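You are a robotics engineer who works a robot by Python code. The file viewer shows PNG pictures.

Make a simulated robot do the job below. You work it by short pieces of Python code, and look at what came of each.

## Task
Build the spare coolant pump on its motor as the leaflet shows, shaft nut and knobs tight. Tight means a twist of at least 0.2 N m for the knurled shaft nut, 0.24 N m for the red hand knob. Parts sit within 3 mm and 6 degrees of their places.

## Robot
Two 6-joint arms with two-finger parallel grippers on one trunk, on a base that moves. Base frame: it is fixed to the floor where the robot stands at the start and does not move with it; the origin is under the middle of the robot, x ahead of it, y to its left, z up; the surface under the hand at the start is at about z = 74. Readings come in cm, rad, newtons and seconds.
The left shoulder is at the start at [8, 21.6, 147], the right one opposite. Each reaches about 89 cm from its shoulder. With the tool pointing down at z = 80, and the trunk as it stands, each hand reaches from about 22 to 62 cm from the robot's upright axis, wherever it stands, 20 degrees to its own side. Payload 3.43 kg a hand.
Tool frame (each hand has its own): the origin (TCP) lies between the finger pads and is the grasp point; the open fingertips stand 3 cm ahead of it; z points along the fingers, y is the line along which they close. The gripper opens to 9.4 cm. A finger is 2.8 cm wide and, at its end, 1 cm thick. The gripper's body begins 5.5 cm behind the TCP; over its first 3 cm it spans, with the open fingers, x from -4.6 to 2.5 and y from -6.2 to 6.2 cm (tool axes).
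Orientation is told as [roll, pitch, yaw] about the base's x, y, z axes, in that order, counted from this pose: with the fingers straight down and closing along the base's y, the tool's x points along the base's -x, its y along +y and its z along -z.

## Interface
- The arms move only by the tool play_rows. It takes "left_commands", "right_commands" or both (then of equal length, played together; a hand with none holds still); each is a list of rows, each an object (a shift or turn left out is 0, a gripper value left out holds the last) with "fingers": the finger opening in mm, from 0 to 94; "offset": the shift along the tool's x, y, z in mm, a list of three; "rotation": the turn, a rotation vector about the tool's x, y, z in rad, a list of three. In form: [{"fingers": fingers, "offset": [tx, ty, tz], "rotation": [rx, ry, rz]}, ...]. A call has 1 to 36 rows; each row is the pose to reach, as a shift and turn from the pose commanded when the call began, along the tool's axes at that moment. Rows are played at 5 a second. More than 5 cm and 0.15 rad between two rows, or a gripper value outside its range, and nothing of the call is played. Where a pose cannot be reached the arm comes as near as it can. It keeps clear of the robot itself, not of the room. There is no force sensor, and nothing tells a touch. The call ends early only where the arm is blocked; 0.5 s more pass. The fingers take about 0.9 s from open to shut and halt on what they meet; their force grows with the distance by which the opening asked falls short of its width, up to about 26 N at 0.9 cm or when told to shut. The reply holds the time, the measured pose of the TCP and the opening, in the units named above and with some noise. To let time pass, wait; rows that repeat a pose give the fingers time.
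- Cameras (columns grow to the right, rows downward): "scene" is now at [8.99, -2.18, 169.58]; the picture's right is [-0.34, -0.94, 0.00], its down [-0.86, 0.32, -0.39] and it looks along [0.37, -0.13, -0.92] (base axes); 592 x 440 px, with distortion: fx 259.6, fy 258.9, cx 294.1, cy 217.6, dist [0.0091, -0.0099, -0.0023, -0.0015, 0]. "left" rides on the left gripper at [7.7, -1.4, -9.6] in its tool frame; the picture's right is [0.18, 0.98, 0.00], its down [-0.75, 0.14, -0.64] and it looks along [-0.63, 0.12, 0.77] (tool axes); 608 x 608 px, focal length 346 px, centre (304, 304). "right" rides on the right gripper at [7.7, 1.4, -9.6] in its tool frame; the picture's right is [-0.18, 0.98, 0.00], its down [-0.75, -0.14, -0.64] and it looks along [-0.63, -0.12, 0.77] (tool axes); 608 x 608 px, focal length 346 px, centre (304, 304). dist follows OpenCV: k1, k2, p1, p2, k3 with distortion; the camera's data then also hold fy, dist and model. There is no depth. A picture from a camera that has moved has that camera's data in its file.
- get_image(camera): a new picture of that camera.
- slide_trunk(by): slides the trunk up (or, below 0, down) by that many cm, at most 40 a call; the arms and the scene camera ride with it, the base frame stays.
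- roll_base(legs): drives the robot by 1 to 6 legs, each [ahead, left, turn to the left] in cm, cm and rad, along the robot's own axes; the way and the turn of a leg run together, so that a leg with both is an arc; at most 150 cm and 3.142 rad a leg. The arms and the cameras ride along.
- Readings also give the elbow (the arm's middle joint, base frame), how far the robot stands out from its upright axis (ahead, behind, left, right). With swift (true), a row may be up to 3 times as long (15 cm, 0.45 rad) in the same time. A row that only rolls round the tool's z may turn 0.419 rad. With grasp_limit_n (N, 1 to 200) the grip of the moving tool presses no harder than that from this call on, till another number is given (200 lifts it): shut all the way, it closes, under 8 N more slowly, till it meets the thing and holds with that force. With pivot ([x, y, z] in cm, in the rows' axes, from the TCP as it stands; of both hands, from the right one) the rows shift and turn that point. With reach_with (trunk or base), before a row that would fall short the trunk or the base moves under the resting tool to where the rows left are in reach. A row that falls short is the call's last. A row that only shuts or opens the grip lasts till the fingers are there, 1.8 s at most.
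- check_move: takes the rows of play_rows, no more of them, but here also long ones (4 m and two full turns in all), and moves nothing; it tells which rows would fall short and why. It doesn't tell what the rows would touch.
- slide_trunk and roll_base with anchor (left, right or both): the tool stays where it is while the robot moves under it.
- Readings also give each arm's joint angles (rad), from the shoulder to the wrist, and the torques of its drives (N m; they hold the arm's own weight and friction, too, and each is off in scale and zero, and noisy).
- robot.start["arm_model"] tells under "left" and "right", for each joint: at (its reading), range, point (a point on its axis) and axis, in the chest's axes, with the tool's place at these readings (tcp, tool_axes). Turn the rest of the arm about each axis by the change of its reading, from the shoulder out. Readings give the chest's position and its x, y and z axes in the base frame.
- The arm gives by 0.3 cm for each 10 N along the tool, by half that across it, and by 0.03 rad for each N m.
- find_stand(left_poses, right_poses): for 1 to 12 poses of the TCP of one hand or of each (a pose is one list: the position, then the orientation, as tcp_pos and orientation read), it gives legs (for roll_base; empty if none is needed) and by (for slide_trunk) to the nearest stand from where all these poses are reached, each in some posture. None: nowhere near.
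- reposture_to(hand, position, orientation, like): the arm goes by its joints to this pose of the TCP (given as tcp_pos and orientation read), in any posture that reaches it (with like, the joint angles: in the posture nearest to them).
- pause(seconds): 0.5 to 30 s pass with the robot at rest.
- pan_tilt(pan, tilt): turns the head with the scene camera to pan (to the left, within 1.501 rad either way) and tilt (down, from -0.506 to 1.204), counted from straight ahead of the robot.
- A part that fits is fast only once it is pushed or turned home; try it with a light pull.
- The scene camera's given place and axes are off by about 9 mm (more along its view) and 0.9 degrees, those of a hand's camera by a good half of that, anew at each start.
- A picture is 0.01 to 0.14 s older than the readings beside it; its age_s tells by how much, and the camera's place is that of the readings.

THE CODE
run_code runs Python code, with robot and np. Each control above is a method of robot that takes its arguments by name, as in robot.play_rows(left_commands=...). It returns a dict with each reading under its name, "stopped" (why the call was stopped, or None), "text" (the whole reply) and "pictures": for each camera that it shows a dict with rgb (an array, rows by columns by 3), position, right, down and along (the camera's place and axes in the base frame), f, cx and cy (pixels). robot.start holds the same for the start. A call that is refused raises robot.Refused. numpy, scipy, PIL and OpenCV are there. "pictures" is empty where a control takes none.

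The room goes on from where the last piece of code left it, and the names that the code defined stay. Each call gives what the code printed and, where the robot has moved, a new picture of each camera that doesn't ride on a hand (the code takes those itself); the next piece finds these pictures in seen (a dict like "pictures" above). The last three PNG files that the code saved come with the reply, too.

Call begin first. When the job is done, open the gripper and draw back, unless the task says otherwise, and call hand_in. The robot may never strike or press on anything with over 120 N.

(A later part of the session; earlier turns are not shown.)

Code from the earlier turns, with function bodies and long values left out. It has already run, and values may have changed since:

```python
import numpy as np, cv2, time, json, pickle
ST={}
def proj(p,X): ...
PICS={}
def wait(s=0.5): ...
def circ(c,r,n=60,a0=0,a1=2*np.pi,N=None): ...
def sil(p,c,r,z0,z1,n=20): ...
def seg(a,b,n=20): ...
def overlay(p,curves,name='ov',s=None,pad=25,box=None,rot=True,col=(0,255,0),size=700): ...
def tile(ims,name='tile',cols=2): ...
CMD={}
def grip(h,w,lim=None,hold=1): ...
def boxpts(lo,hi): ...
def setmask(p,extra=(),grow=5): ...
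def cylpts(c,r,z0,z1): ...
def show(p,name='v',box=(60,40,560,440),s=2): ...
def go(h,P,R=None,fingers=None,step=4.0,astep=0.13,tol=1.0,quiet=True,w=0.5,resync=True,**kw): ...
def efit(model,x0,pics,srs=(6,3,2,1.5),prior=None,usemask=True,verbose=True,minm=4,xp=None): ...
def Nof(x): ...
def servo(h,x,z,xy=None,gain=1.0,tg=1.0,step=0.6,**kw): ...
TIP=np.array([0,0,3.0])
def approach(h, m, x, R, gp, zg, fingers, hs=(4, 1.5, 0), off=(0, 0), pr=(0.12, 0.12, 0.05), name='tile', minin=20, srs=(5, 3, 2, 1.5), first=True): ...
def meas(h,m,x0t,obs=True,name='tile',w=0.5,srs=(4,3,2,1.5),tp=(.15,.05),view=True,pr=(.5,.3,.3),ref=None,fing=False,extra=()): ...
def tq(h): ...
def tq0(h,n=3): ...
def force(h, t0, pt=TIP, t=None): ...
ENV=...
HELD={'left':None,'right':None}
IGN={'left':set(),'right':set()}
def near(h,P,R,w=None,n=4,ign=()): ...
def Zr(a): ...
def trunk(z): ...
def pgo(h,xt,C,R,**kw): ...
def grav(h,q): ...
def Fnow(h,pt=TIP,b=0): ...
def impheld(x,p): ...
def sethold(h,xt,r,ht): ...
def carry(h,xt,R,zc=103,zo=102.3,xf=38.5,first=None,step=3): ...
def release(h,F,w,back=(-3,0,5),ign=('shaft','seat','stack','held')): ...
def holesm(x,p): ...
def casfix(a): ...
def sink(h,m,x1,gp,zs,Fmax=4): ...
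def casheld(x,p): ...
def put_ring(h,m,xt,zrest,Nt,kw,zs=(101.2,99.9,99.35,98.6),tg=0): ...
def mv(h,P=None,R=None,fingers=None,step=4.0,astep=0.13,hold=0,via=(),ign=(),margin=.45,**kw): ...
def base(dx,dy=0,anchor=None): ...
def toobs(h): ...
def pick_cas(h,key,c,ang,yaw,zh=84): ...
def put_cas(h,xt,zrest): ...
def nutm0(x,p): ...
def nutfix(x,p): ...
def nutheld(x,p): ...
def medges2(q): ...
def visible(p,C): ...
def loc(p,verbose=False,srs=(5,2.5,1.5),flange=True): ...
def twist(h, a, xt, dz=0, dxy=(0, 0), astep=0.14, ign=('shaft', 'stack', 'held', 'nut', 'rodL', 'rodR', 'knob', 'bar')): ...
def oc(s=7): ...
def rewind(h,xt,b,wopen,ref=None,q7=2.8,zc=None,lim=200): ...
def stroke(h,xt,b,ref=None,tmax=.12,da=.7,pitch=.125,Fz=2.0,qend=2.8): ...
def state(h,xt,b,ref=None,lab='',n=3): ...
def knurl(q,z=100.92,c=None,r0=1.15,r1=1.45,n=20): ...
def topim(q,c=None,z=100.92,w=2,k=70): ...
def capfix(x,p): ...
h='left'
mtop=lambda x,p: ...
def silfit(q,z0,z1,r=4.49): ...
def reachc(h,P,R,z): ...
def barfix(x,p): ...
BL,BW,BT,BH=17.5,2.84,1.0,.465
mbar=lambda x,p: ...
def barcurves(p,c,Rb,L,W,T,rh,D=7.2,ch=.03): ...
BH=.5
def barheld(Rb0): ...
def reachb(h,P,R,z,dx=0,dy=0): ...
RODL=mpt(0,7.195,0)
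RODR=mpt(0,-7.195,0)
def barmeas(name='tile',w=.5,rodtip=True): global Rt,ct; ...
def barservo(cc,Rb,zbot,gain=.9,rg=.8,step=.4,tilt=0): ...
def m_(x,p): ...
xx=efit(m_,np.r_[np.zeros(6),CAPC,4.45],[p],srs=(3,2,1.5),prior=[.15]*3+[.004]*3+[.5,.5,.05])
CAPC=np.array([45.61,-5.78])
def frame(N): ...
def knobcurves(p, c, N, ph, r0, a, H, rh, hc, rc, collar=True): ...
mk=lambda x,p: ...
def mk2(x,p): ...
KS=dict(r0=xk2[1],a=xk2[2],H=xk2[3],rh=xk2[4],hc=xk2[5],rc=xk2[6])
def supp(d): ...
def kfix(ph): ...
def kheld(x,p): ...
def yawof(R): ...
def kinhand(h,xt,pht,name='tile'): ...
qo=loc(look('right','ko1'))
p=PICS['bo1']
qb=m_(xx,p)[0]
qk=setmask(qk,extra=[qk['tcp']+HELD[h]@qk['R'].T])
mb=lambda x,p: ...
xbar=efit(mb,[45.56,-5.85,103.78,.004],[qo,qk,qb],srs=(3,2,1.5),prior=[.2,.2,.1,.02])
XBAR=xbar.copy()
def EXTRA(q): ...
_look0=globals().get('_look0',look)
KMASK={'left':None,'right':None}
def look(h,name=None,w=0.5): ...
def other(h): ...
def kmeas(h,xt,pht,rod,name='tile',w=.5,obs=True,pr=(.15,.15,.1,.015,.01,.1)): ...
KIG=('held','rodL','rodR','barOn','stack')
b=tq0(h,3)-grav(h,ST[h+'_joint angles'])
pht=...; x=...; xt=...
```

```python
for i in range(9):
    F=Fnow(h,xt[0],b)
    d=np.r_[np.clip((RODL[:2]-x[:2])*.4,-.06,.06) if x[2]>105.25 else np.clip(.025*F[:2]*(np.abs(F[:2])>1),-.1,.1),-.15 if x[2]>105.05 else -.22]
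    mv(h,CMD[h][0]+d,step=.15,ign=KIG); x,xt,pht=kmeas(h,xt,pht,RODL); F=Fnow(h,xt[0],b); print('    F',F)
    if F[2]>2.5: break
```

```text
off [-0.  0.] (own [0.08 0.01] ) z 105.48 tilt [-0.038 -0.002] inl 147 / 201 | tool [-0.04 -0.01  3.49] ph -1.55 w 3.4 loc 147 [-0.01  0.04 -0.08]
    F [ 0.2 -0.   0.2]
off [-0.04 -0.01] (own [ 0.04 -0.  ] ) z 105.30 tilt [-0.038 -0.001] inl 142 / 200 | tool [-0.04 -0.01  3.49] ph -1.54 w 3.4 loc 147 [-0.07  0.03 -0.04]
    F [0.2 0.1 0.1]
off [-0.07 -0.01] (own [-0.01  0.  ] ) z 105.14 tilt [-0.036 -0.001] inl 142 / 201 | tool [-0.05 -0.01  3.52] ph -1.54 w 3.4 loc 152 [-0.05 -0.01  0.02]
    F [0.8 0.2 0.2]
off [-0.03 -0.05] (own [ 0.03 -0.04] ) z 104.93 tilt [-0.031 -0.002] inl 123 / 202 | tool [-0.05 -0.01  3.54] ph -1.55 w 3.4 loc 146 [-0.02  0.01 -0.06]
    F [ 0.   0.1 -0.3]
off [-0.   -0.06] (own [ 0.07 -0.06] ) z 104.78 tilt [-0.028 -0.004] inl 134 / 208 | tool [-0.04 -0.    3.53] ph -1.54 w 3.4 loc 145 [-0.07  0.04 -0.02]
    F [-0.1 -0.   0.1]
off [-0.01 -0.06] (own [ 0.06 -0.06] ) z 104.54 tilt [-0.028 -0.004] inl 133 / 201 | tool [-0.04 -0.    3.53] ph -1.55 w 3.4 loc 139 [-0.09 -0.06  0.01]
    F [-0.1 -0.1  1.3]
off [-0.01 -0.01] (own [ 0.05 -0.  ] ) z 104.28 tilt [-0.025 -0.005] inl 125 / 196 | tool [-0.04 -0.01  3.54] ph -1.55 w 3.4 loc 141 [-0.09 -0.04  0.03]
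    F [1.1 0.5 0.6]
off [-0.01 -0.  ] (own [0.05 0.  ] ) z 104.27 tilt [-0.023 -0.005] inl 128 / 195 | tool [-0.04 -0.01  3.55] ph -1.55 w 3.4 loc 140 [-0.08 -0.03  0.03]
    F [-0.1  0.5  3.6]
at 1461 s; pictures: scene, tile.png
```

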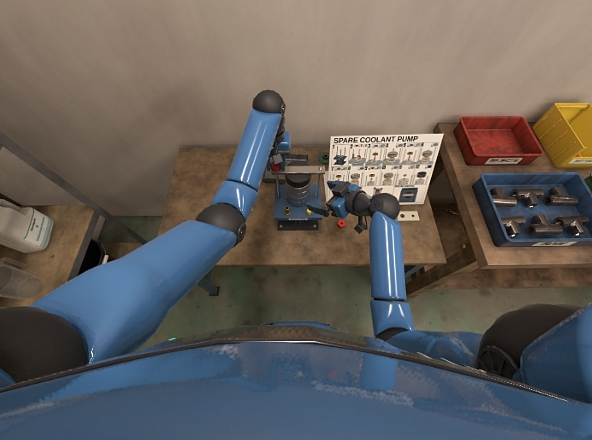

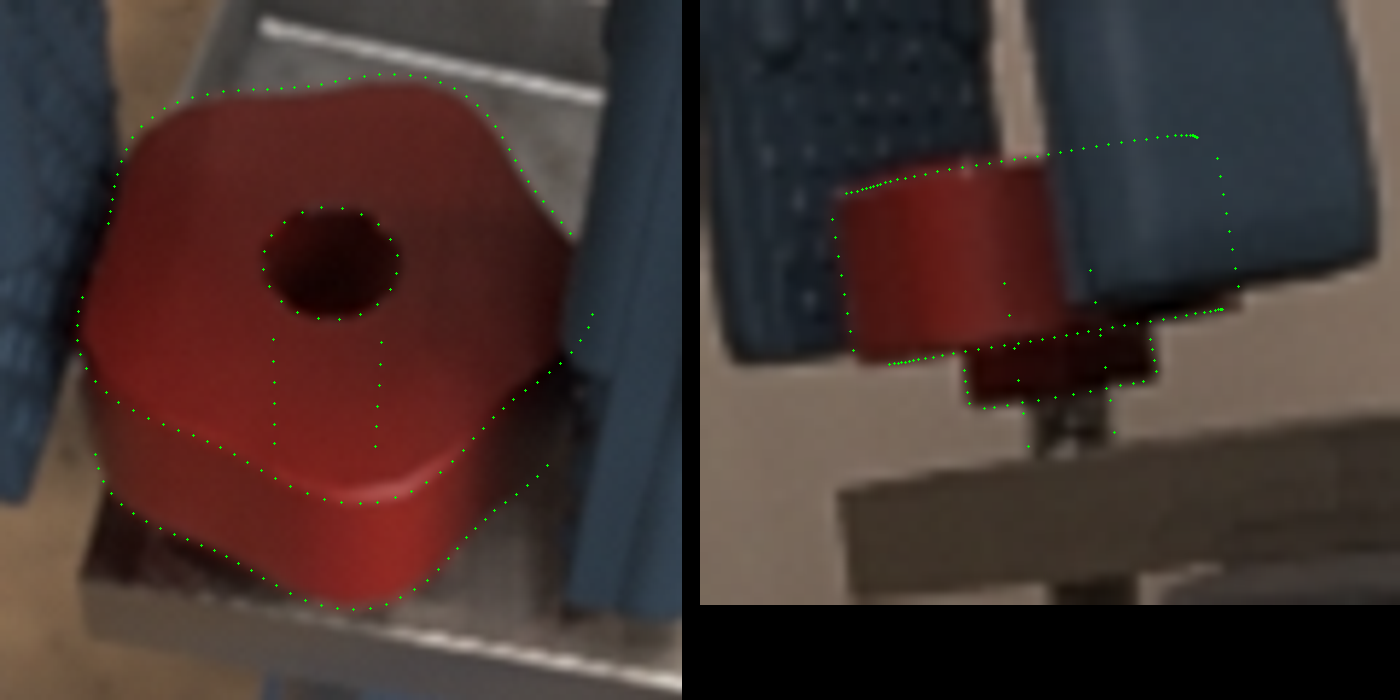

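```python
P0=CMD[h][0]
print([ (round(yw,1),near(h,P0,[0,0,yw],4.6,n=2,ign=('held','rodL'))) for yw in np.linspace(-3.1,2.5,8)])
def kstate(h,xt,b,rod,lab='',n=1,ph=None):
    p=look(h); q=loc(p); c=q['tcp']+q['R']@xt[0]; T=[tq(h)]
    for i in range(n-1): wait(); T.append(tq(h))
    T=np.mean(T,0); g=grav(h,ST[h+'_joint angles'])+b; F=force(h,g,xt[0],T); t7=(T-g)[6]
    s=''
    if ph is not None:
        qq=setmask(dict(q),grow=2); x=efit(kheld,np.r_[c,0,0,ph],[qq],srs=(5,3,2,1.5),prior=[.15,.15,.08,.01,.01,.3],verbose=False); kstate.x=x; kstate.qq=qq
        s='knob ph %.3f rel %.3f z %.2f off %s inl %d'%(x[5],(x[5]-yawof(q['R'])+.628)%1.2566-.628,x[2],(x[:2]-rod[:2]).round(2),efit.inl)
    print(lab,'q7 %.2f'%ST[h+'_joint angles'][6],'off',(c[:2]-rod[:2]).round(2),'z %.2f'%c[2],'F',F,'t7 %.2f'%t7,'w',ST[h+'_gripper_width'],'loc',q['inl'],s)
    kstate.q=q; kstate.c=c; kstate.F=F; kstate.t=t7; return c,F,t7
def kstroke(h,xt,b,rod,ph,tmax=.1,da=.7,pitch=.125,Fz=2.0,qend=2.8,zstop=0):
    sg=1 if h=='left' else -1; F=Fnow(h,xt[0],b)
    while True:
        left=ST[h+'_joint angles'][6]*sg+qend
        if left<.08: return 'end',ph
        a=min(da,left)
        twist(h,-a,xt,dz=-pitch*a/2/np.pi+np.clip(.02*(F[2]-Fz),-.05,.08),dxy=np.clip(.018*F[:2]*(np.abs(F[:2])>1.2),-.1,.1))
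        c,F,t7=kstate(h,xt,b,rod,ph=ph-a); ph=kstate.x[5]
        if abs(t7)>tmax: return 'torque',ph
        if c[2]<zstop: return 'height',ph
        if np.abs(F).max()>12: return 'force',ph
xt=(np.array([-.04,-.01,3.54]),np.array([0,0,-1.]))
ph=x[5]
r,ph=kstroke(h,xt,b,RODL,ph); print(r)
show(look('right','obs',0),'v',box=(250,230,400,360),s=6)
```

```text
[(np.float64(-3.1), {'barOn': 0.85, 'stack': 1.85}), (np.float64(-2.3), {'barOn': 0.85, 'stack': 1.85}), (np.float64(-1.5), {'barOn': 1.09, 'stack': 2.38}), (np.float64(-0.7), {'barOn': 0.85, 'stack': 1.85}), (np.float64(0.1), {'barOn': 0.85, 'stack': 1.85}), (np.float64(0.9), {'barOn': 0.85, 'stack': 1.85}), (np.float64(1.7), {'barOn': 1.03, 'stack': 2.29}), (np.float64(2.5), {'barOn': 0.85, 'stack': 1.85})]
 q7 -0.40 off [-0.03  0.04] z 104.32 F [0.  2.  3.7] t7 -0.01 w 3.4 loc 145 knob ph -2.254 rel -0.303 z 104.19 off [0.   0.02] inl 86
 q7 -1.11 off [-0.03  0.08] z 104.33 F [-0.2  1.9  4.1] t7 -0.08 w 3.4 loc 134 knob ph -2.963 rel -0.308 z 104.23 off [-0.02  0.06] inl 96
 q7 -1.81 off [0.03 0.05] z 104.29 F [0.  0.8 1.6] t7 -0.01 w 3.4 loc 138 knob ph -3.652 rel -0.296 z 104.19 off [0.01 0.04] inl 121
 q7 -2.51 off [-0.03 -0.  ] z 104.17 F [-0.3  0.9  3.1] t7 -0.05 w 3.4 loc 148 knob ph -4.357 rel -0.300 z 104.05 off [-0.03  0.  ] inl 106
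 q7 -2.80 off [-0.02  0.02] z 104.20 F [-0.3  0.4  3.2] t7 -0.04 w 3.4 loc 143 knob ph -4.643 rel -0.294 z 104.06 off [-0.03  0.02] inl 98
end
at 1469 s; pictures: scene, v.png
```

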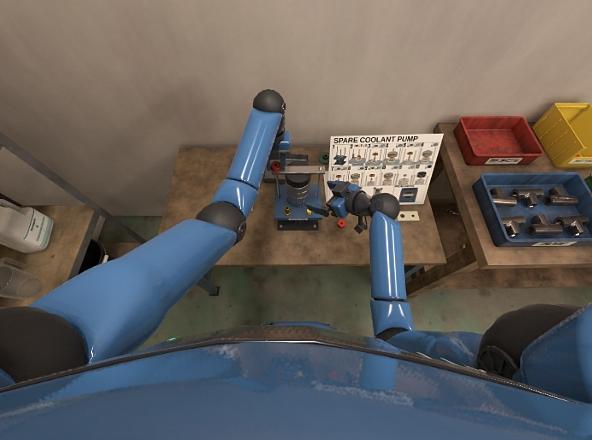

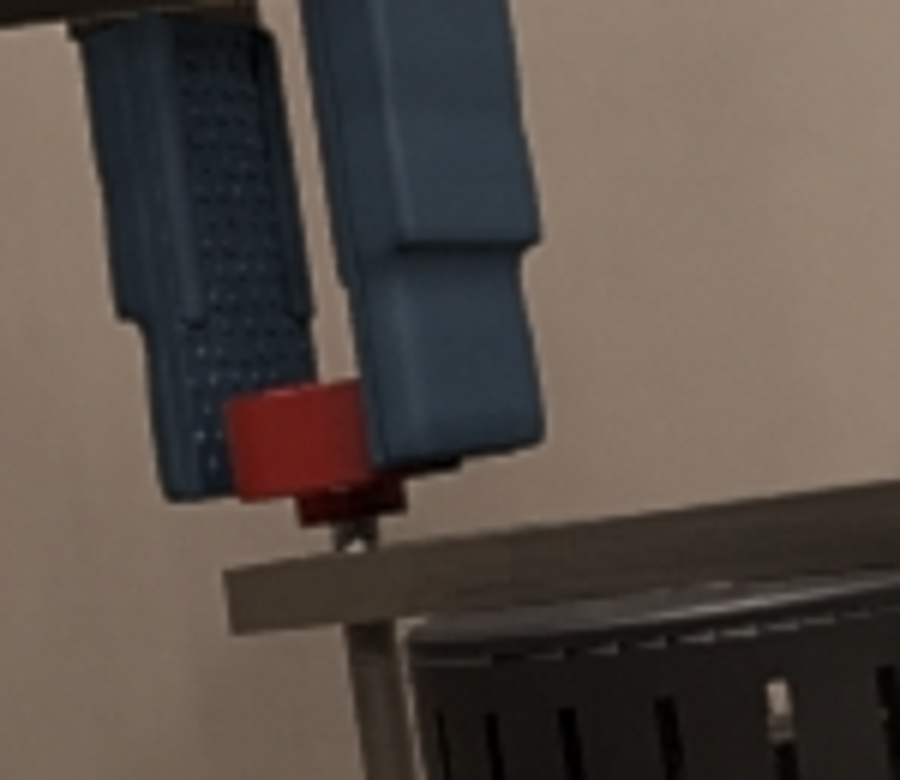

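```python
def krewind(h,xt,b,rod,ph,a=5.655,wopen=50,lim=200,zg=None):
    F=Fnow(h,xt[0],b); HELD[h]=None
    grip(h,wopen); 
    q=loc(look(h)); c=q['tcp']+q['R']@xt[0]
    twist(h,a,xt,astep=.38,dxy=(rod[:2]-c[:2])*.7,dz=np.clip(.025*F[2],0,.15)); sethold(h,xt,1.75,2.05)
    c,F,t7=kstate(h,xt,b,rod,'open',ph=ph); x=kstate.x; ph=x[5]
    d=np.r_[rod[:2]-c[:2],(x[2] if zg is None else zg)-c[2]]
    if np.abs(d).max()>.09:
        mv(h,CMD[h][0]+d*.75,ign=KIG); c,F,t7=kstate(h,xt,b,rod,'open',ph=ph)
    grip(h,0,lim=lim); c,F,t7=kstate(h,xt,b,rod,'shut',ph=ph)
    return kstate.x[5]
ph0L=-1.55
ph=krewind(h,xt,b,RODL,ph)
r,ph=kstroke(h,xt,b,RODL,ph,da=.95,tmax=.12); print(r,'turns',(ph0L-ph)/2/np.pi)
show(look('right','obs',0),'v',box=(250,230,400,360),s=6)
```

```text
Traceback (most recent call last):
  File "code162", line 13, in <module>
    ph=krewind(h,xt,b,RODL,ph)
  File "code162", line 5, in krewind
    twist(h,a,xt,astep=.38,dxy=(rod[:2]-c[:2])*.7,dz=np.clip(.025*F[2],0,.15)); sethold(h,xt,1.75,2.05)
    ~~~~~^^^^^^^^^^^^^^^^^^^^^^^^^^^^^^^^^^^^^^^^^^^^^^^^^^^^^^^^^^^^^^^^^^^^^
RuntimeError: left hand would fall short: row 9, 10, 11, 12, 13, 14, 15 (row 9: joint 6 at its end (1 is at the shoulder); short by 0.2 cm and 2.67 rad; another posture of the arm reaches the last pose; with reach_with the robot looks for a place from which the rows are in reach)
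at 1471 s; pictures: scene
```

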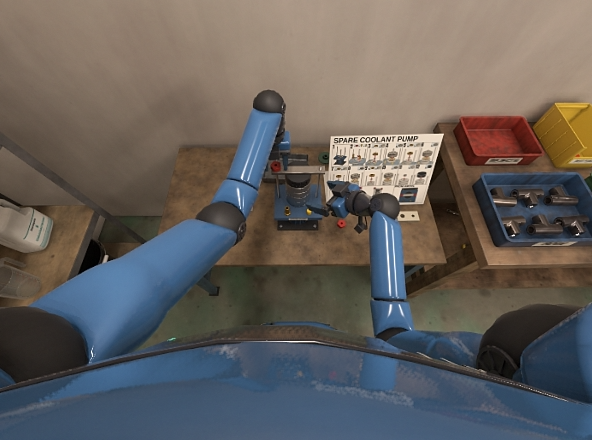

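```python
def krewind(h,xt,b,rod,ph,a=5.655,wopen=50,lim=200,zg=None):
    F=Fnow(h,xt[0],b); HELD[h]=None
    grip(h,wopen)
    n=int(np.ceil(a/2.9))
    for i in range(n):
        q=loc(look(h,w=.5 if i==0 else 0)); c=q['tcp']+q['R']@xt[0]
        twist(h,a/n,xt,dxy=(rod[:2]-c[:2])*.5,dz=np.clip(.025*F[2],0,.15)*(i==0))
    sethold(h,xt,1.75,2.05)
    c,F,t7=kstate(h,xt,b,rod,'open',ph=ph); x=kstate.x; ph=x[5]
    d=np.r_[rod[:2]-c[:2],(x[2]+.1 if zg is None else zg)-c[2]]
    if np.abs(d).max()>.1:
        mv(h,CMD[h][0]+d*.75,ign=KIG); c,F,t7=kstate(h,xt,b,rod,'open',ph=ph)
    grip(h,0,lim=lim); c,F,t7=kstate(h,xt,b,rod,'shut',ph=ph)
    return kstate.x[5]
ph=krewind(h,xt,b,RODL,ph)
r,ph=kstroke(h,xt,b,RODL,ph,da=.95,tmax=.12); print(r,'turns',(ph0L-ph)/2/np.pi)
show(look('right','obs',0),'v',box=(250,230,400,360),s=6)
```

```text
open q7 2.86 off [-0.04 -0.02] z 104.33 F [0.  0.2 0.2] t7 -0.09 w 5.04 loc 132 knob ph -4.634 rel 0.340 z 104.21 off [0.04 0.03] inl 108
shut q7 2.86 off [0.02 0.02] z 104.32 F [ 0.3  1.3 -1.1] t7 -0.06 w 3.43 loc 132 knob ph -4.642 rel 0.331 z 104.21 off [0.04 0.02] inl 102
 q7 1.91 off [-0.02  0.05] z 104.32 F [3.7 0.7 2.5] t7 -0.10 w 3.43 loc 48 knob ph -5.604 rel 0.318 z 104.22 off [-0.    0.03] inl 105
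 q7 0.96 off [-0.02  0.03] z 104.19 F [-0.   0.4  3.7] t7 -0.07 w 3.43 loc 122 knob ph -6.541 rel 0.334 z 104.09 off [-0.03  0.01] inl 110
 q7 0.01 off [ 0.02 -0.02] z 104.17 F [-0.4  0.2  1.3] t7 0.04 w 3.43 loc 154 knob ph -7.528 rel 0.298 z 104.07 off [ 0.02 -0.01] inl 92
 q7 -0.94 off [-0.01  0.04] z 104.19 F [-0.4  0.1  1.1] t7 0.04 w 3.43 loc 139 knob ph -8.447 rel 0.330 z 104.08 off [-0.    0.04] inl 102
 q7 -1.89 off [-0.    0.02] z 104.15 F [-0.5  0.4  1.3] t7 0.01 w 3.43 loc 134 knob ph -9.417 rel 0.308 z 104.05 off [-0.    0.04] inl 118
 q7 -2.80 off [-0.05  0.02] z 104.08 F [-0.7 -0.1  2.1] t7 0.00 w 3.43 loc 149 knob ph -10.308 rel 0.321 z 103.96 off [-0.03  0.02] inl 98
end turns 1.3939003112867419
at 1496 s; pictures: scene, v.png
```

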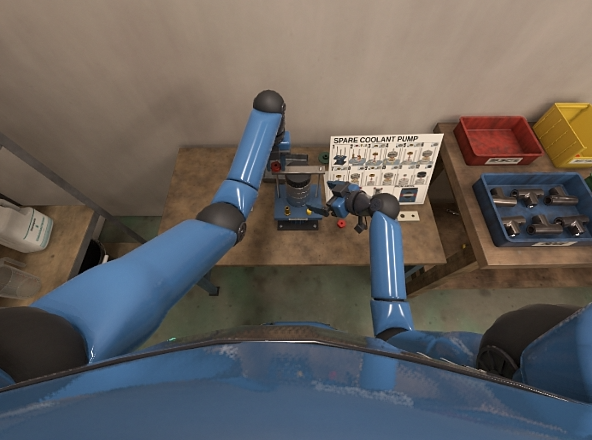

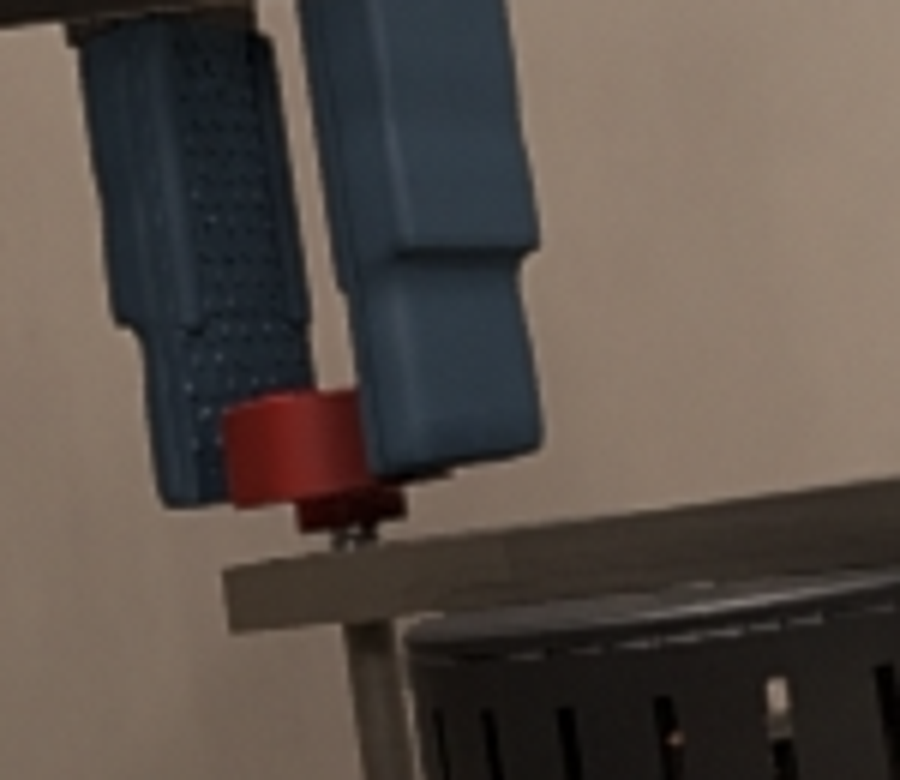

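```python
for k in range(2):
    ph=krewind(h,xt,b,RODL,ph)
    r,ph=kstroke(h,xt,b,RODL,ph,da=.95,tmax=.15); print(r,'turns',(ph0L-ph)/2/np.pi)
    if r!='end': break
show(look('right','obs',0),'v',box=(250,230,400,360),s=6)
```

```text
open q7 2.86 off [0.03 0.02] z 104.17 F [-0.  -0.   0.7] t7 -0.04 w 5.06 loc 130 knob ph -10.308 rel -0.307 z 104.09 off [0.03 0.01] inl 118
shut q7 2.86 off [-0.01  0.06] z 104.11 F [-0.8  0.1 -1.2] t7 0.03 w 3.35 loc 124 knob ph -10.308 rel -0.309 z 104.06 off [0.02 0.05] inl 92
 q7 1.90 off [-0.02  0.1 ] z 104.11 F [-0.9  0.2 -0.8] t7 0.06 w 3.35 loc 46 knob ph -11.249 rel -0.298 z 104.06 off [-0.01  0.08] inl 121
 q7 0.96 off [0.   0.06] z 103.97 F [2.1 0.6 2.6] t7 -0.06 w 3.35 loc 125 knob ph -12.206 rel -0.307 z 103.92 off [0.01 0.05] inl 125
 q7 0.00 off [ 0.05 -0.02] z 103.94 F [0.1 0.  1. ] t7 0.06 w 3.34 loc 157 knob ph -13.169 rel -0.314 z 103.90 off [ 0.05 -0.02] inl 79
 q7 -0.95 off [-0.01  0.01] z 103.97 F [-0.1 -2.4  0.6] t7 0.05 w 3.34 loc 141 knob ph -14.128 rel -0.324 z 103.95 off [-0.01  0.03] inl 94
 q7 -1.89 off [-0.02 -0.  ] z 103.93 F [-0.4 -0.3  3.1] t7 -0.07 w 3.34 loc 133 knob ph -15.071 rel -0.318 z 103.91 off [-0.01  0.03] inl 114
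 q7 -2.79 off [-0.08  0.01] z 103.85 F [-0.3  2.4  1.2] t7 0.04 w 3.34 loc 149 knob ph -15.978 rel -0.326 z 103.81 off [-0.05  0.02] inl 96
end turns 2.2963583390781275
open q7 2.85 off [-0.07 -0.07] z 103.97 F [-0.1 -0.   0.6] t7 -0.03 w 5.06 loc 126 knob ph -15.978 rel 0.310 z 103.95 off [0.01 0.02] inl 97
shut q7 2.85 off [0.01 0.03] z 103.95 F [ 0.5 -0.3 -1.4] t7 0.00 w 3.21 loc 128 knob ph -15.995 rel 0.293 z 103.94 off [0.01 0.03] inl 88
 q7 1.91 off [-0.    0.07] z 103.94 F [2.2 0.9 1.2] t7 0.06 w 3.21 loc 38 knob ph -16.944 rel 0.290 z 103.93 off [-0.    0.08] inl 93
 q7 0.95 off [-0.01  0.03] z 103.82 F [-0.3  0.3  3.3] t7 0.02 w 3.21 loc 119 knob ph -17.881 rel 0.305 z 103.81 off [0.01 0.04] inl 110
 q7 0.01 off [ 0.03 -0.02] z 103.79 F [-0.2  0.5  3.1] t7 -0.07 w 3.21 loc 154 knob ph -18.831 rel 0.302 z 103.86 off [-0.02 -0.02] inl 85
 q7 -0.94 off [-0.01  0.03] z 103.82 F [-0.5  0.2  1.1] t7 0.11 w 3.21 loc 139 knob ph -19.776 rel 0.310 z 103.80 off [0.   0.01] inl 85
 q7 -1.90 off [-0.   -0.01] z 103.79 F [-2.2  0.4  1. ] t7 -0.07 w 3.21 loc 131 knob ph -20.746 rel 0.292 z 103.80 off [-0.02 -0.  ] inl 105
 q7 -2.80 off [-0.05  0.01] z 103.72 F [-0.3  2.4  1.2] t7 0.00 w 3.21 loc 147 knob ph -21.656 rel 0.287 z 103.70 off [-0.06  0.01] inl 94
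end turns 3.19989771752179
at 1549 s; pictures: scene, v.png
```

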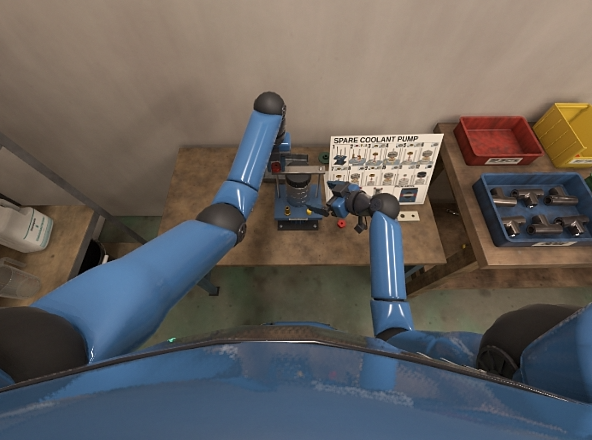

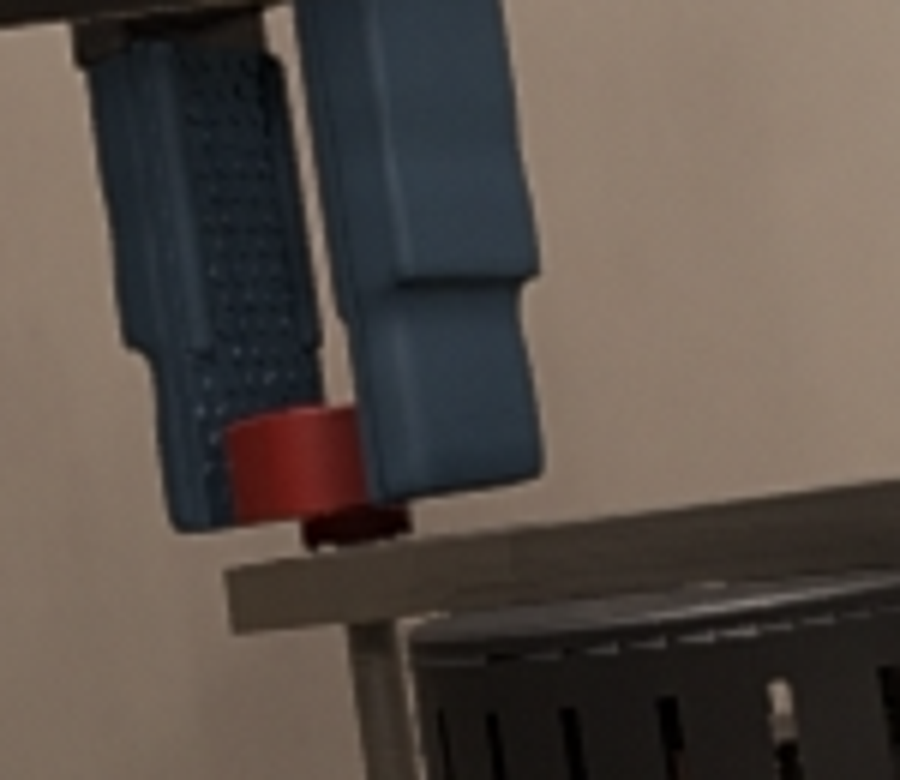

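```python
ph=krewind(h,xt,b,RODL,ph,a=3.1416)
r,ph=kstroke(h,xt,b,RODL,ph,da=.55,tmax=.15); print(r,'turns',(ph0L-ph)/2/np.pi)
show(look('right','obs',0),'v',box=(250,230,400,360),s=6)
```

```text
open q7 0.34 off [-0.02 -0.01] z 103.65 F [ 0.1 -0.1  0.3] t7 -0.01 w 5.02 loc 135 knob ph -21.635 rel -0.319 z 103.71 off [ 0.06 -0.01] inl 122
open q7 0.34 off [ 0.03 -0.01] z 103.79 F [ 0.1 -0.3 -0.1] t7 -0.06 w 5.02 loc 127 knob ph -21.636 rel -0.321 z 103.76 off [ 0.02 -0.  ] inl 124
shut q7 0.34 off [ 0.06 -0.01] z 103.82 F [-0.5  0.1  1.6] t7 -0.01 w 3.21 loc 133 knob ph -21.632 rel -0.317 z 103.74 off [ 0.03 -0.  ] inl 101
 q7 -0.21 off [ 0.04 -0.03] z 103.84 F [2.1 0.1 2.7] t7 -0.01 w 3.21 loc 147 knob ph -22.186 rel -0.326 z 103.76 off [ 0.02 -0.01] inl 78
 q7 -0.76 off [0.01 0.  ] z 103.85 F [-0.2 -2.5  1.1] t7 -0.08 w 3.21 loc 132 knob ph -22.715 rel -0.300 z 103.79 off [-0.01  0.05] inl 91
 q7 -1.31 off [-0.01  0.  ] z 103.86 F [-2.3 -0.1  1.5] t7 -0.05 w 3.21 loc 141 knob ph -23.283 rel -0.322 z 103.77 off [-0.    0.05] inl 105
 q7 -1.86 off [-0.02 -0.01] z 103.82 F [-2.5  0.1  2.9] t7 -0.05 w 3.21 loc 131 knob ph -23.838 rel -0.321 z 103.75 off [-0.01  0.03] inl 103
 q7 -2.41 off [-0.06 -0.  ] z 103.75 F [-0.5  0.2  3. ] t7 -0.09 w 3.21 loc 130 knob ph -24.401 rel -0.336 z 103.67 off [-0.01  0.01] inl 90
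 q7 -2.80 off [-0.1   0.01] z 103.74 F [-0.5  0.1  0.8] t7 0.02 w 3.21 loc 155 knob ph -24.776 rel -0.321 z 103.65 off [-0.05  0.01] inl 94
end turns 3.696472025168703
at 1569 s; pictures: scene, v.png
```

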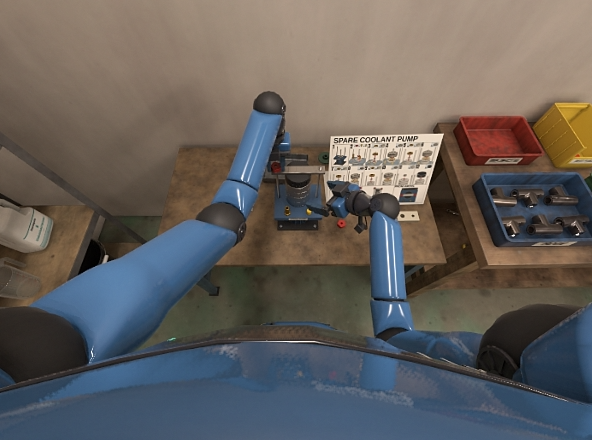

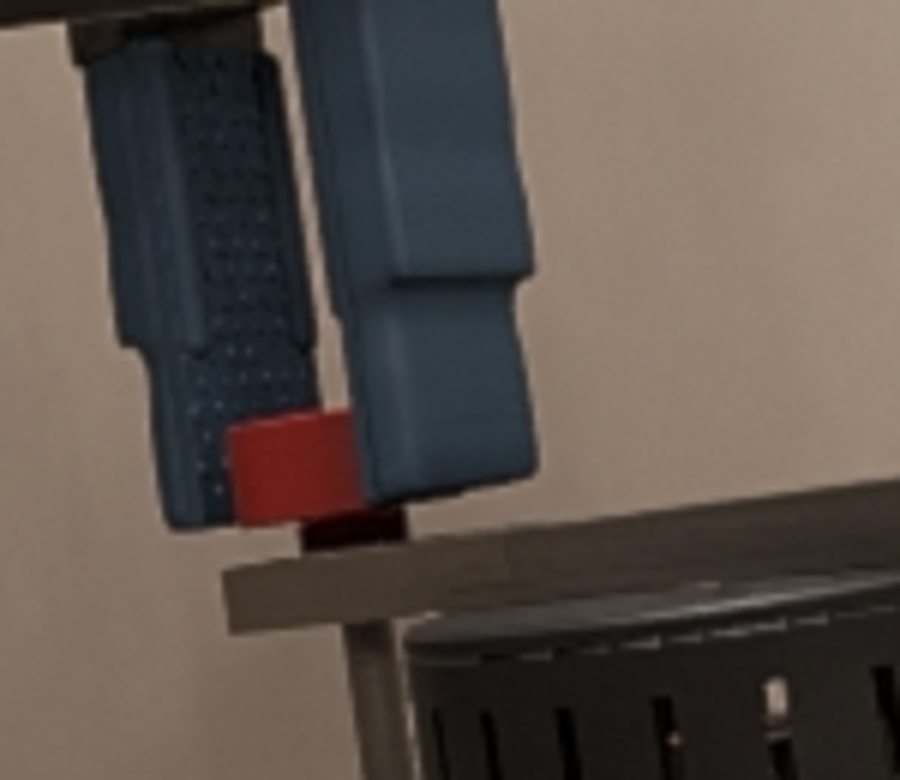

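```python
phL=ph; relL=(ph-yawof(kstate.q['R']))%np.pi; bL=b.copy(); xtL=xt; print(relL)
grip(h,52); HELD[h]=None
mv(h,CMD[h][0]+[0,0,3],step=1,ign=KIG)
ENV['knobLon']=('c',RODL,1.76,103.77,105.85); KMASK['left']=np.r_[RODL[:2],103.8]
twist(h,2.4,xt)
go(h,[42,10,108],[0,-.45,-.7],fingers=94,w=0)
go(h,[36,14.3,102],[0,-.9,-1.05])
h='right'
go(h,[35,-24,100],[0,-.7,.5],fingers=60,w=0)
go(h,[39,-25,92],[0,-.1,0])
trunk(134)
go(h,[39.2,-24,82.5],[0,0,0]); p=look(h,'kr1')
overlay(p,[circ([39.2,-24,76],1.75,12)],'ov',size=700,pad=40)
```

```text
0.3080208524589807
chest 133.97
at 1588 s; pictures: scene, ov.png
```

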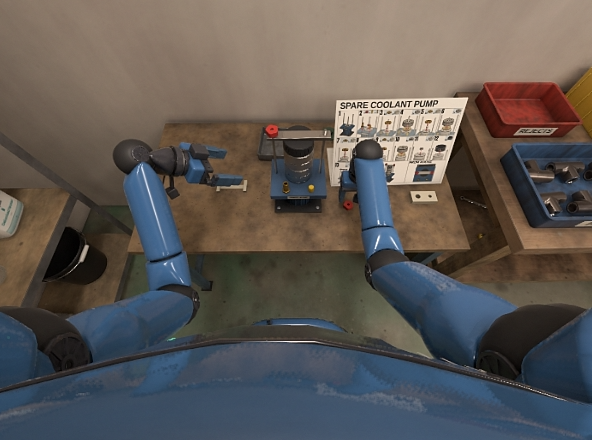

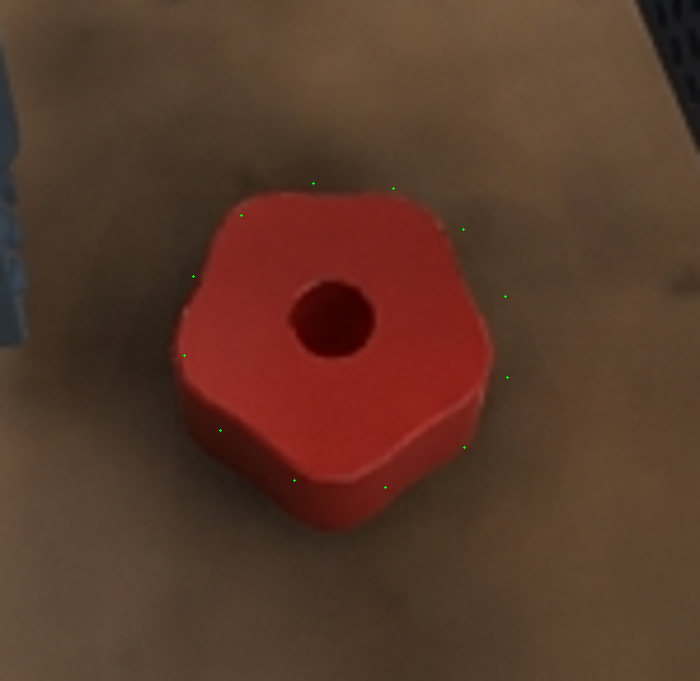

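```python
best=None
for ph0 in np.linspace(0,1.2566,6,endpoint=False):
    p.pop('_kc',None)
    x=efit(lambda x,p: knobcurves(p,np.r_[x[:2],74.],[0,0,1],x[2],**KS),[39.35,-23.8,ph0],[p],srs=(6,4,2,1.5),prior=[.5,.5,.5],verbose=False)
    if best is None or efit.inl>best[0]: best=(efit.inl,x)
print(best); x=best[1]; ph=(x[2]+.628)%1.2566-.628; yw=(ph+.3927)%.7854-.3927; print(ph,yw)
ENV['knobR']=('c',tuple(x[:2]),1.76,74,76.1)
x1=approach(h,kfix(ph),[*x[:2],74.0],[0,0,yw],TIP,74.58,52,hs=(4,2,.8,0),pr=(.15,.15,.06),name='t1')
p=approach.p
IGN[h]={'knobR'}
print(grip(h,38)); print(grip(h,0,lim=6)); print(grip(h,0,lim=200))
mv(h,CMD[h][0]+[0,0,3],step=.8); ENV.pop('knobR'); IGN[h]=set()
xt=(p['R'].T@(x1-p['tcp']),p['R'].T@[0,0,1.]); print(xt); xt[0][1]=0
xt,pht=kinhand(h,xt,ph-yw)
```

```text
(128, array([ 39.298, -23.874,   0.422]))
0.4221861272080255 -0.36321387279197453
dz 4 part [ 39.33 -23.91  74.06] inl 124 / 148 grip pt - goal [-0.1  -0.07  0.07] rot [ 4.  4. -4.]
dz 2 part [ 39.32 -23.94  74.03] inl 113 / 149 grip pt - goal [-0.04  0.   -0.04] rot [-4.  6. -4.]
dz 0.8 part [ 39.33 -23.81  74.  ] inl 103 / 149 grip pt - goal [ 0.02  0.07 -0.12] rot [-6. -5.  7.]
dz 0 part [ 39.33 -23.89  74.04] inl 99 / 147 grip pt - goal [ 0.02 -0.07  0.15] rot [-4. -4.  6.]
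3.83
3.51
3.45
(array([0.05 , 0.06 , 3.685]), array([-0.005, -0.002, -1.   ]))
in hand [ 0.   -0.01  3.73] [-0.033  0.012 -0.999] ph 0.767 inl 105 119 w 3.42
at 1598 s; pictures: scene, t1.png, tile.png
```

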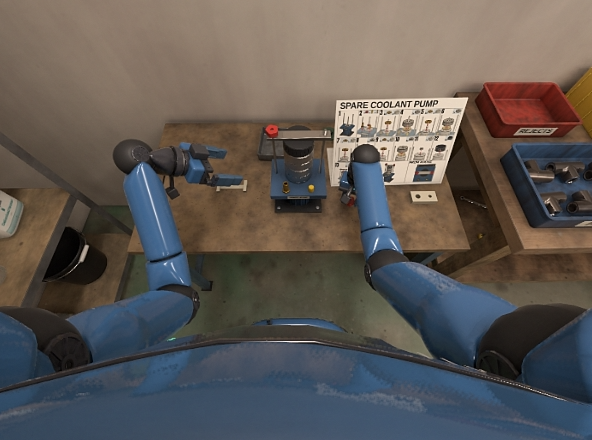

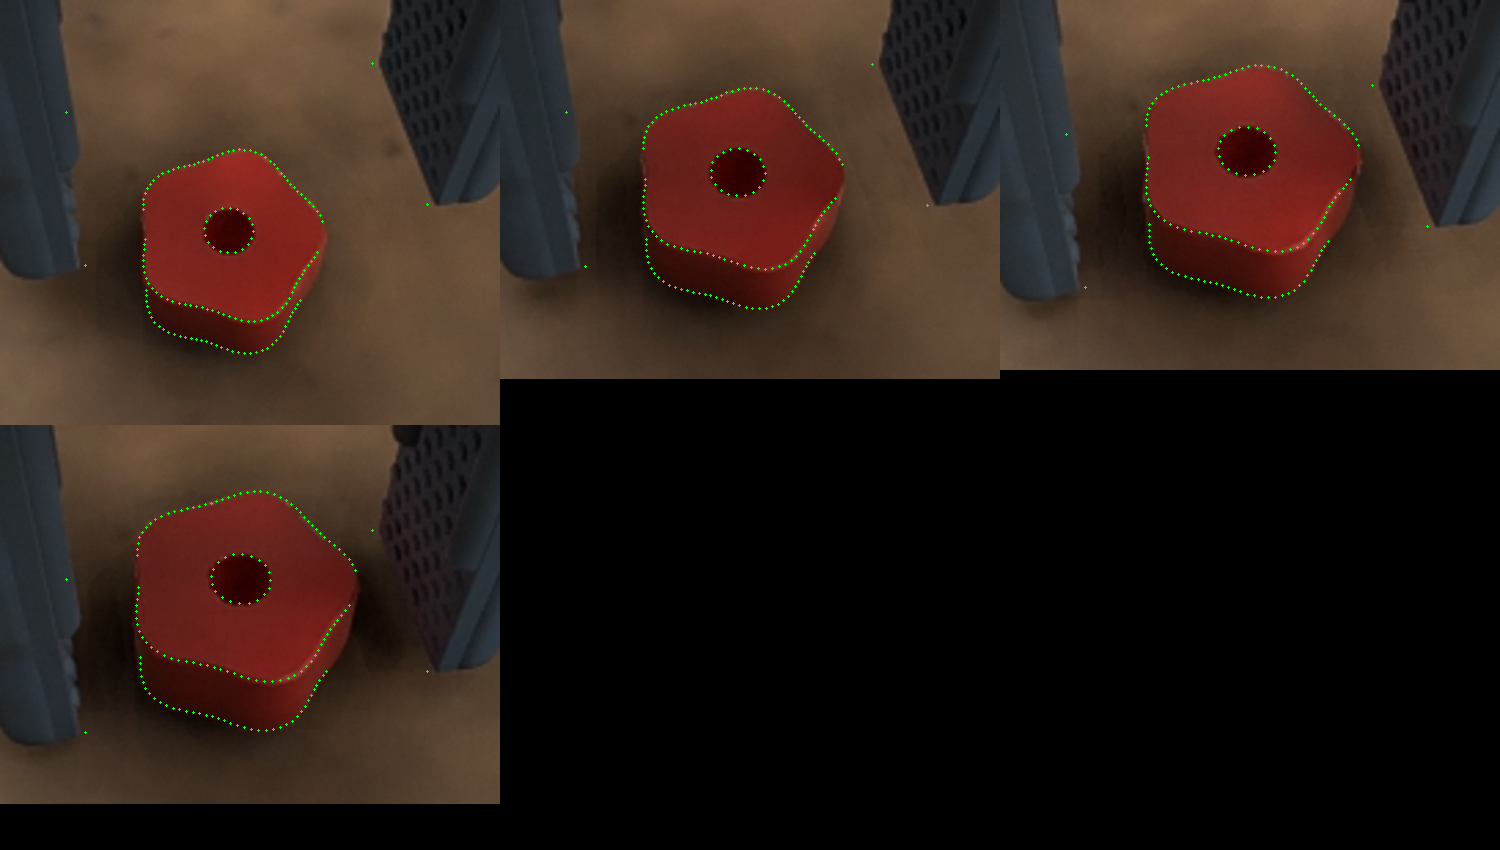

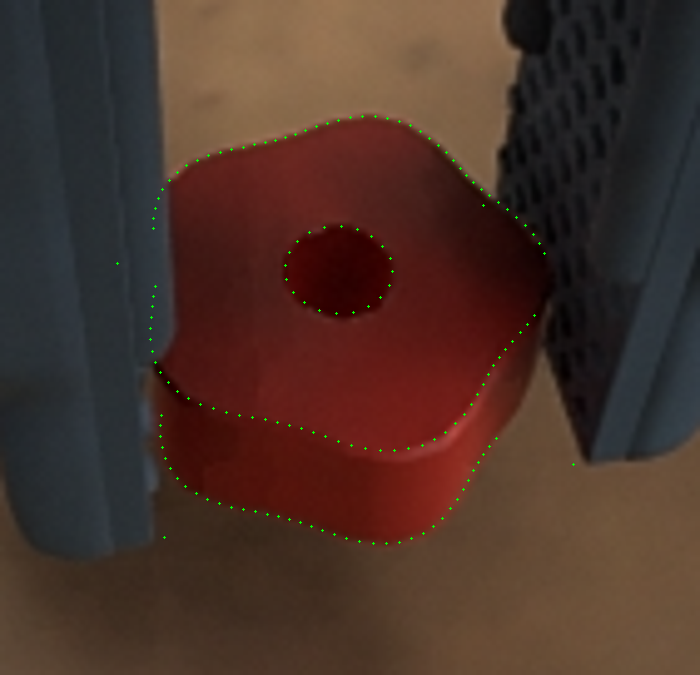

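```python
xt=(np.array([0.02,0,3.68]),np.array([-.015,0,-1.])); sethold(h,xt,1.75,2.05)
go(h,[41,-25,92],[0,0,0],step=3)
trunk(149.5)
go(h,[44.5,-22,110.4],[0,-.08,0],step=3)
pgo(h,xt,[*RODR[:2],106.9],[0,0,0],step=2)
go('left',[34.3,2.5,104.5],[0,-.95,-.85],step=3)
x,xt,pht=kmeas(h,xt,pht,RODR)
b=tq0(h,3)-grav(h,ST[h+'_joint angles'])
show(PICS['obs'],'v',box=(0,0,608,608),s=1.5)
```

```text
chest 149.59
off [-0.14  0.11] (own [-0.01  0.06] ) z 107.19 tilt [0.007 0.003] inl 133 / 195 | tool [0.09 0.04 3.56] ph 0.81 w 3.42 loc 149 [0.01 0.07 0.1 ]
at 1612 s; pictures: scene, tile.png, v.png
```

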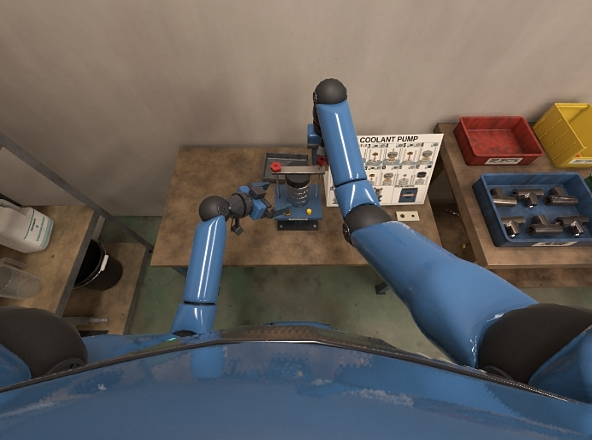

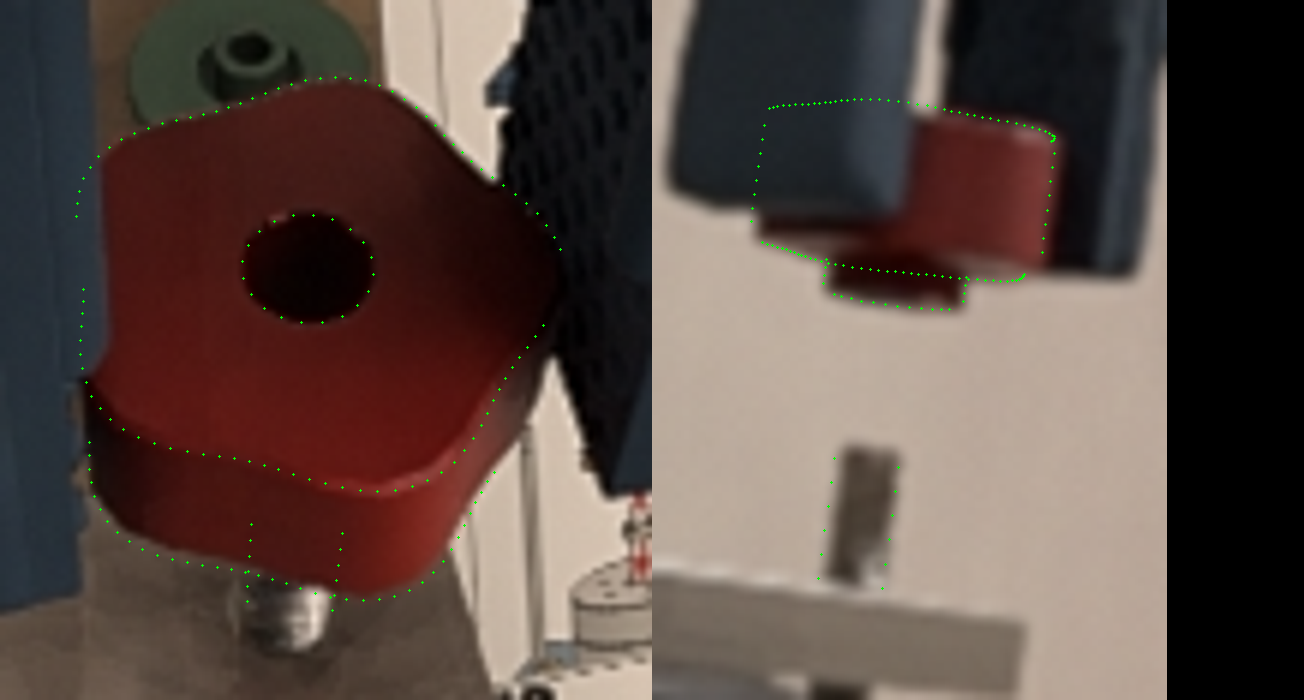

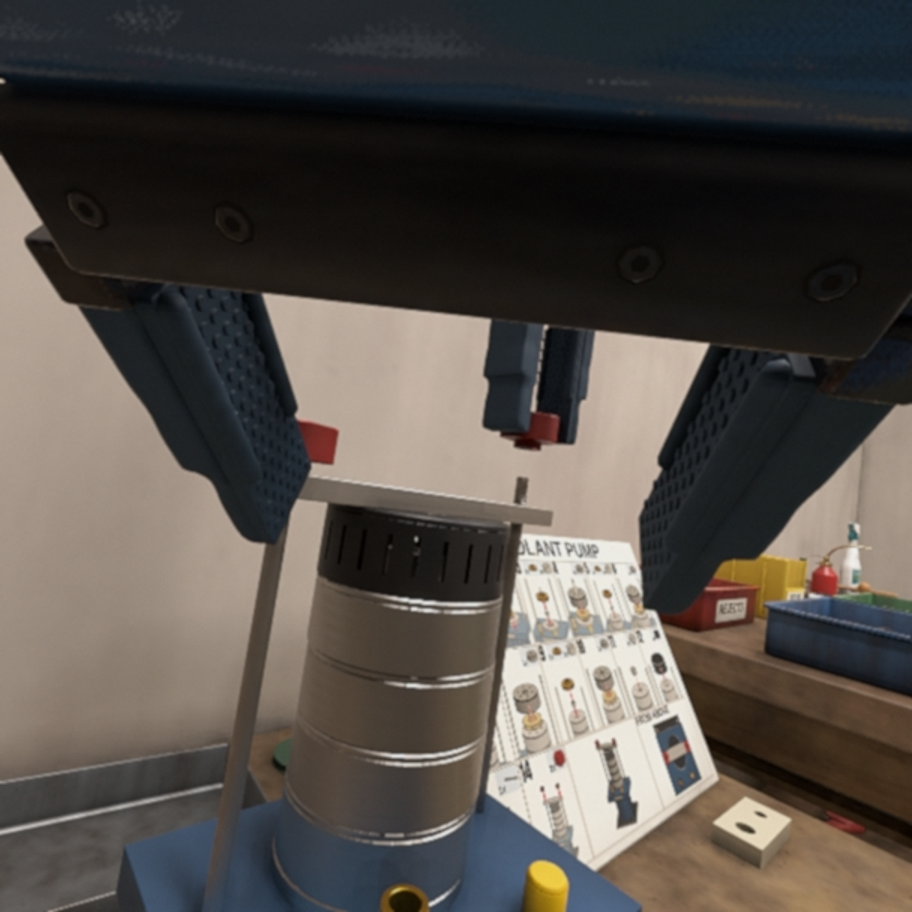

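```python
servo(h,x,106.1,xy=RODR[:2],gain=.7,tg=0,ign=KIG,step=.4); x,xt,pht=kmeas(h,xt,pht,RODR)
for i in range(5):
    servo(h,x,105.6,xy=RODR[:2],gain=.7,tg=0,ign=KIG,step=.3); x,xt,pht=kmeas(h,xt,pht,RODR)
    if np.linalg.norm(x[:2]-RODR[:2])<.06: break
print(Fnow(h,xt[0],b))
```

```text
off [-0.01  0.03] (own [ 0.09 -0.01] ) z 106.15 tilt [0.003 0.002] inl 131 / 194 | tool [0.1  0.05 3.55] ph 0.80 w 3.42 loc 147 [-0.03  0.11  0.01]
off [-0.06  0.03] (own [0.03 0.01] ) z 105.61 tilt [0.008 0.004] inl 141 / 196 | tool [0.11 0.05 3.56] ph 0.77 w 3.42 loc 155 [-0.05  0.08 -0.06]
off [-0.03 -0.06] (own [ 0.06 -0.1 ] ) z 105.56 tilt [0.009 0.005] inl 133 / 192 | tool [0.11 0.05 3.56] ph 0.76 w 3.42 loc 149 [-0.06  0.08 -0.12]
off [-0.01 -0.07] (own [ 0.1  -0.11] ) z 105.61 tilt [0.009 0.005] inl 141 / 199 | tool [0.11 0.04 3.56] ph 0.77 w 3.42 loc 156 [-0.09  0.11 -0.06]
off [0.04 0.02] (own [ 0.11 -0.01] ) z 105.58 tilt [0.006 0.008] inl 146 / 203 | tool [0.1  0.04 3.56] ph 0.77 w 3.42 loc 157 [ 0.07  0.16 -0.05]
[ 0.1  0.1 -0.2]
at 1617 s; pictures: scene, tile.png
```

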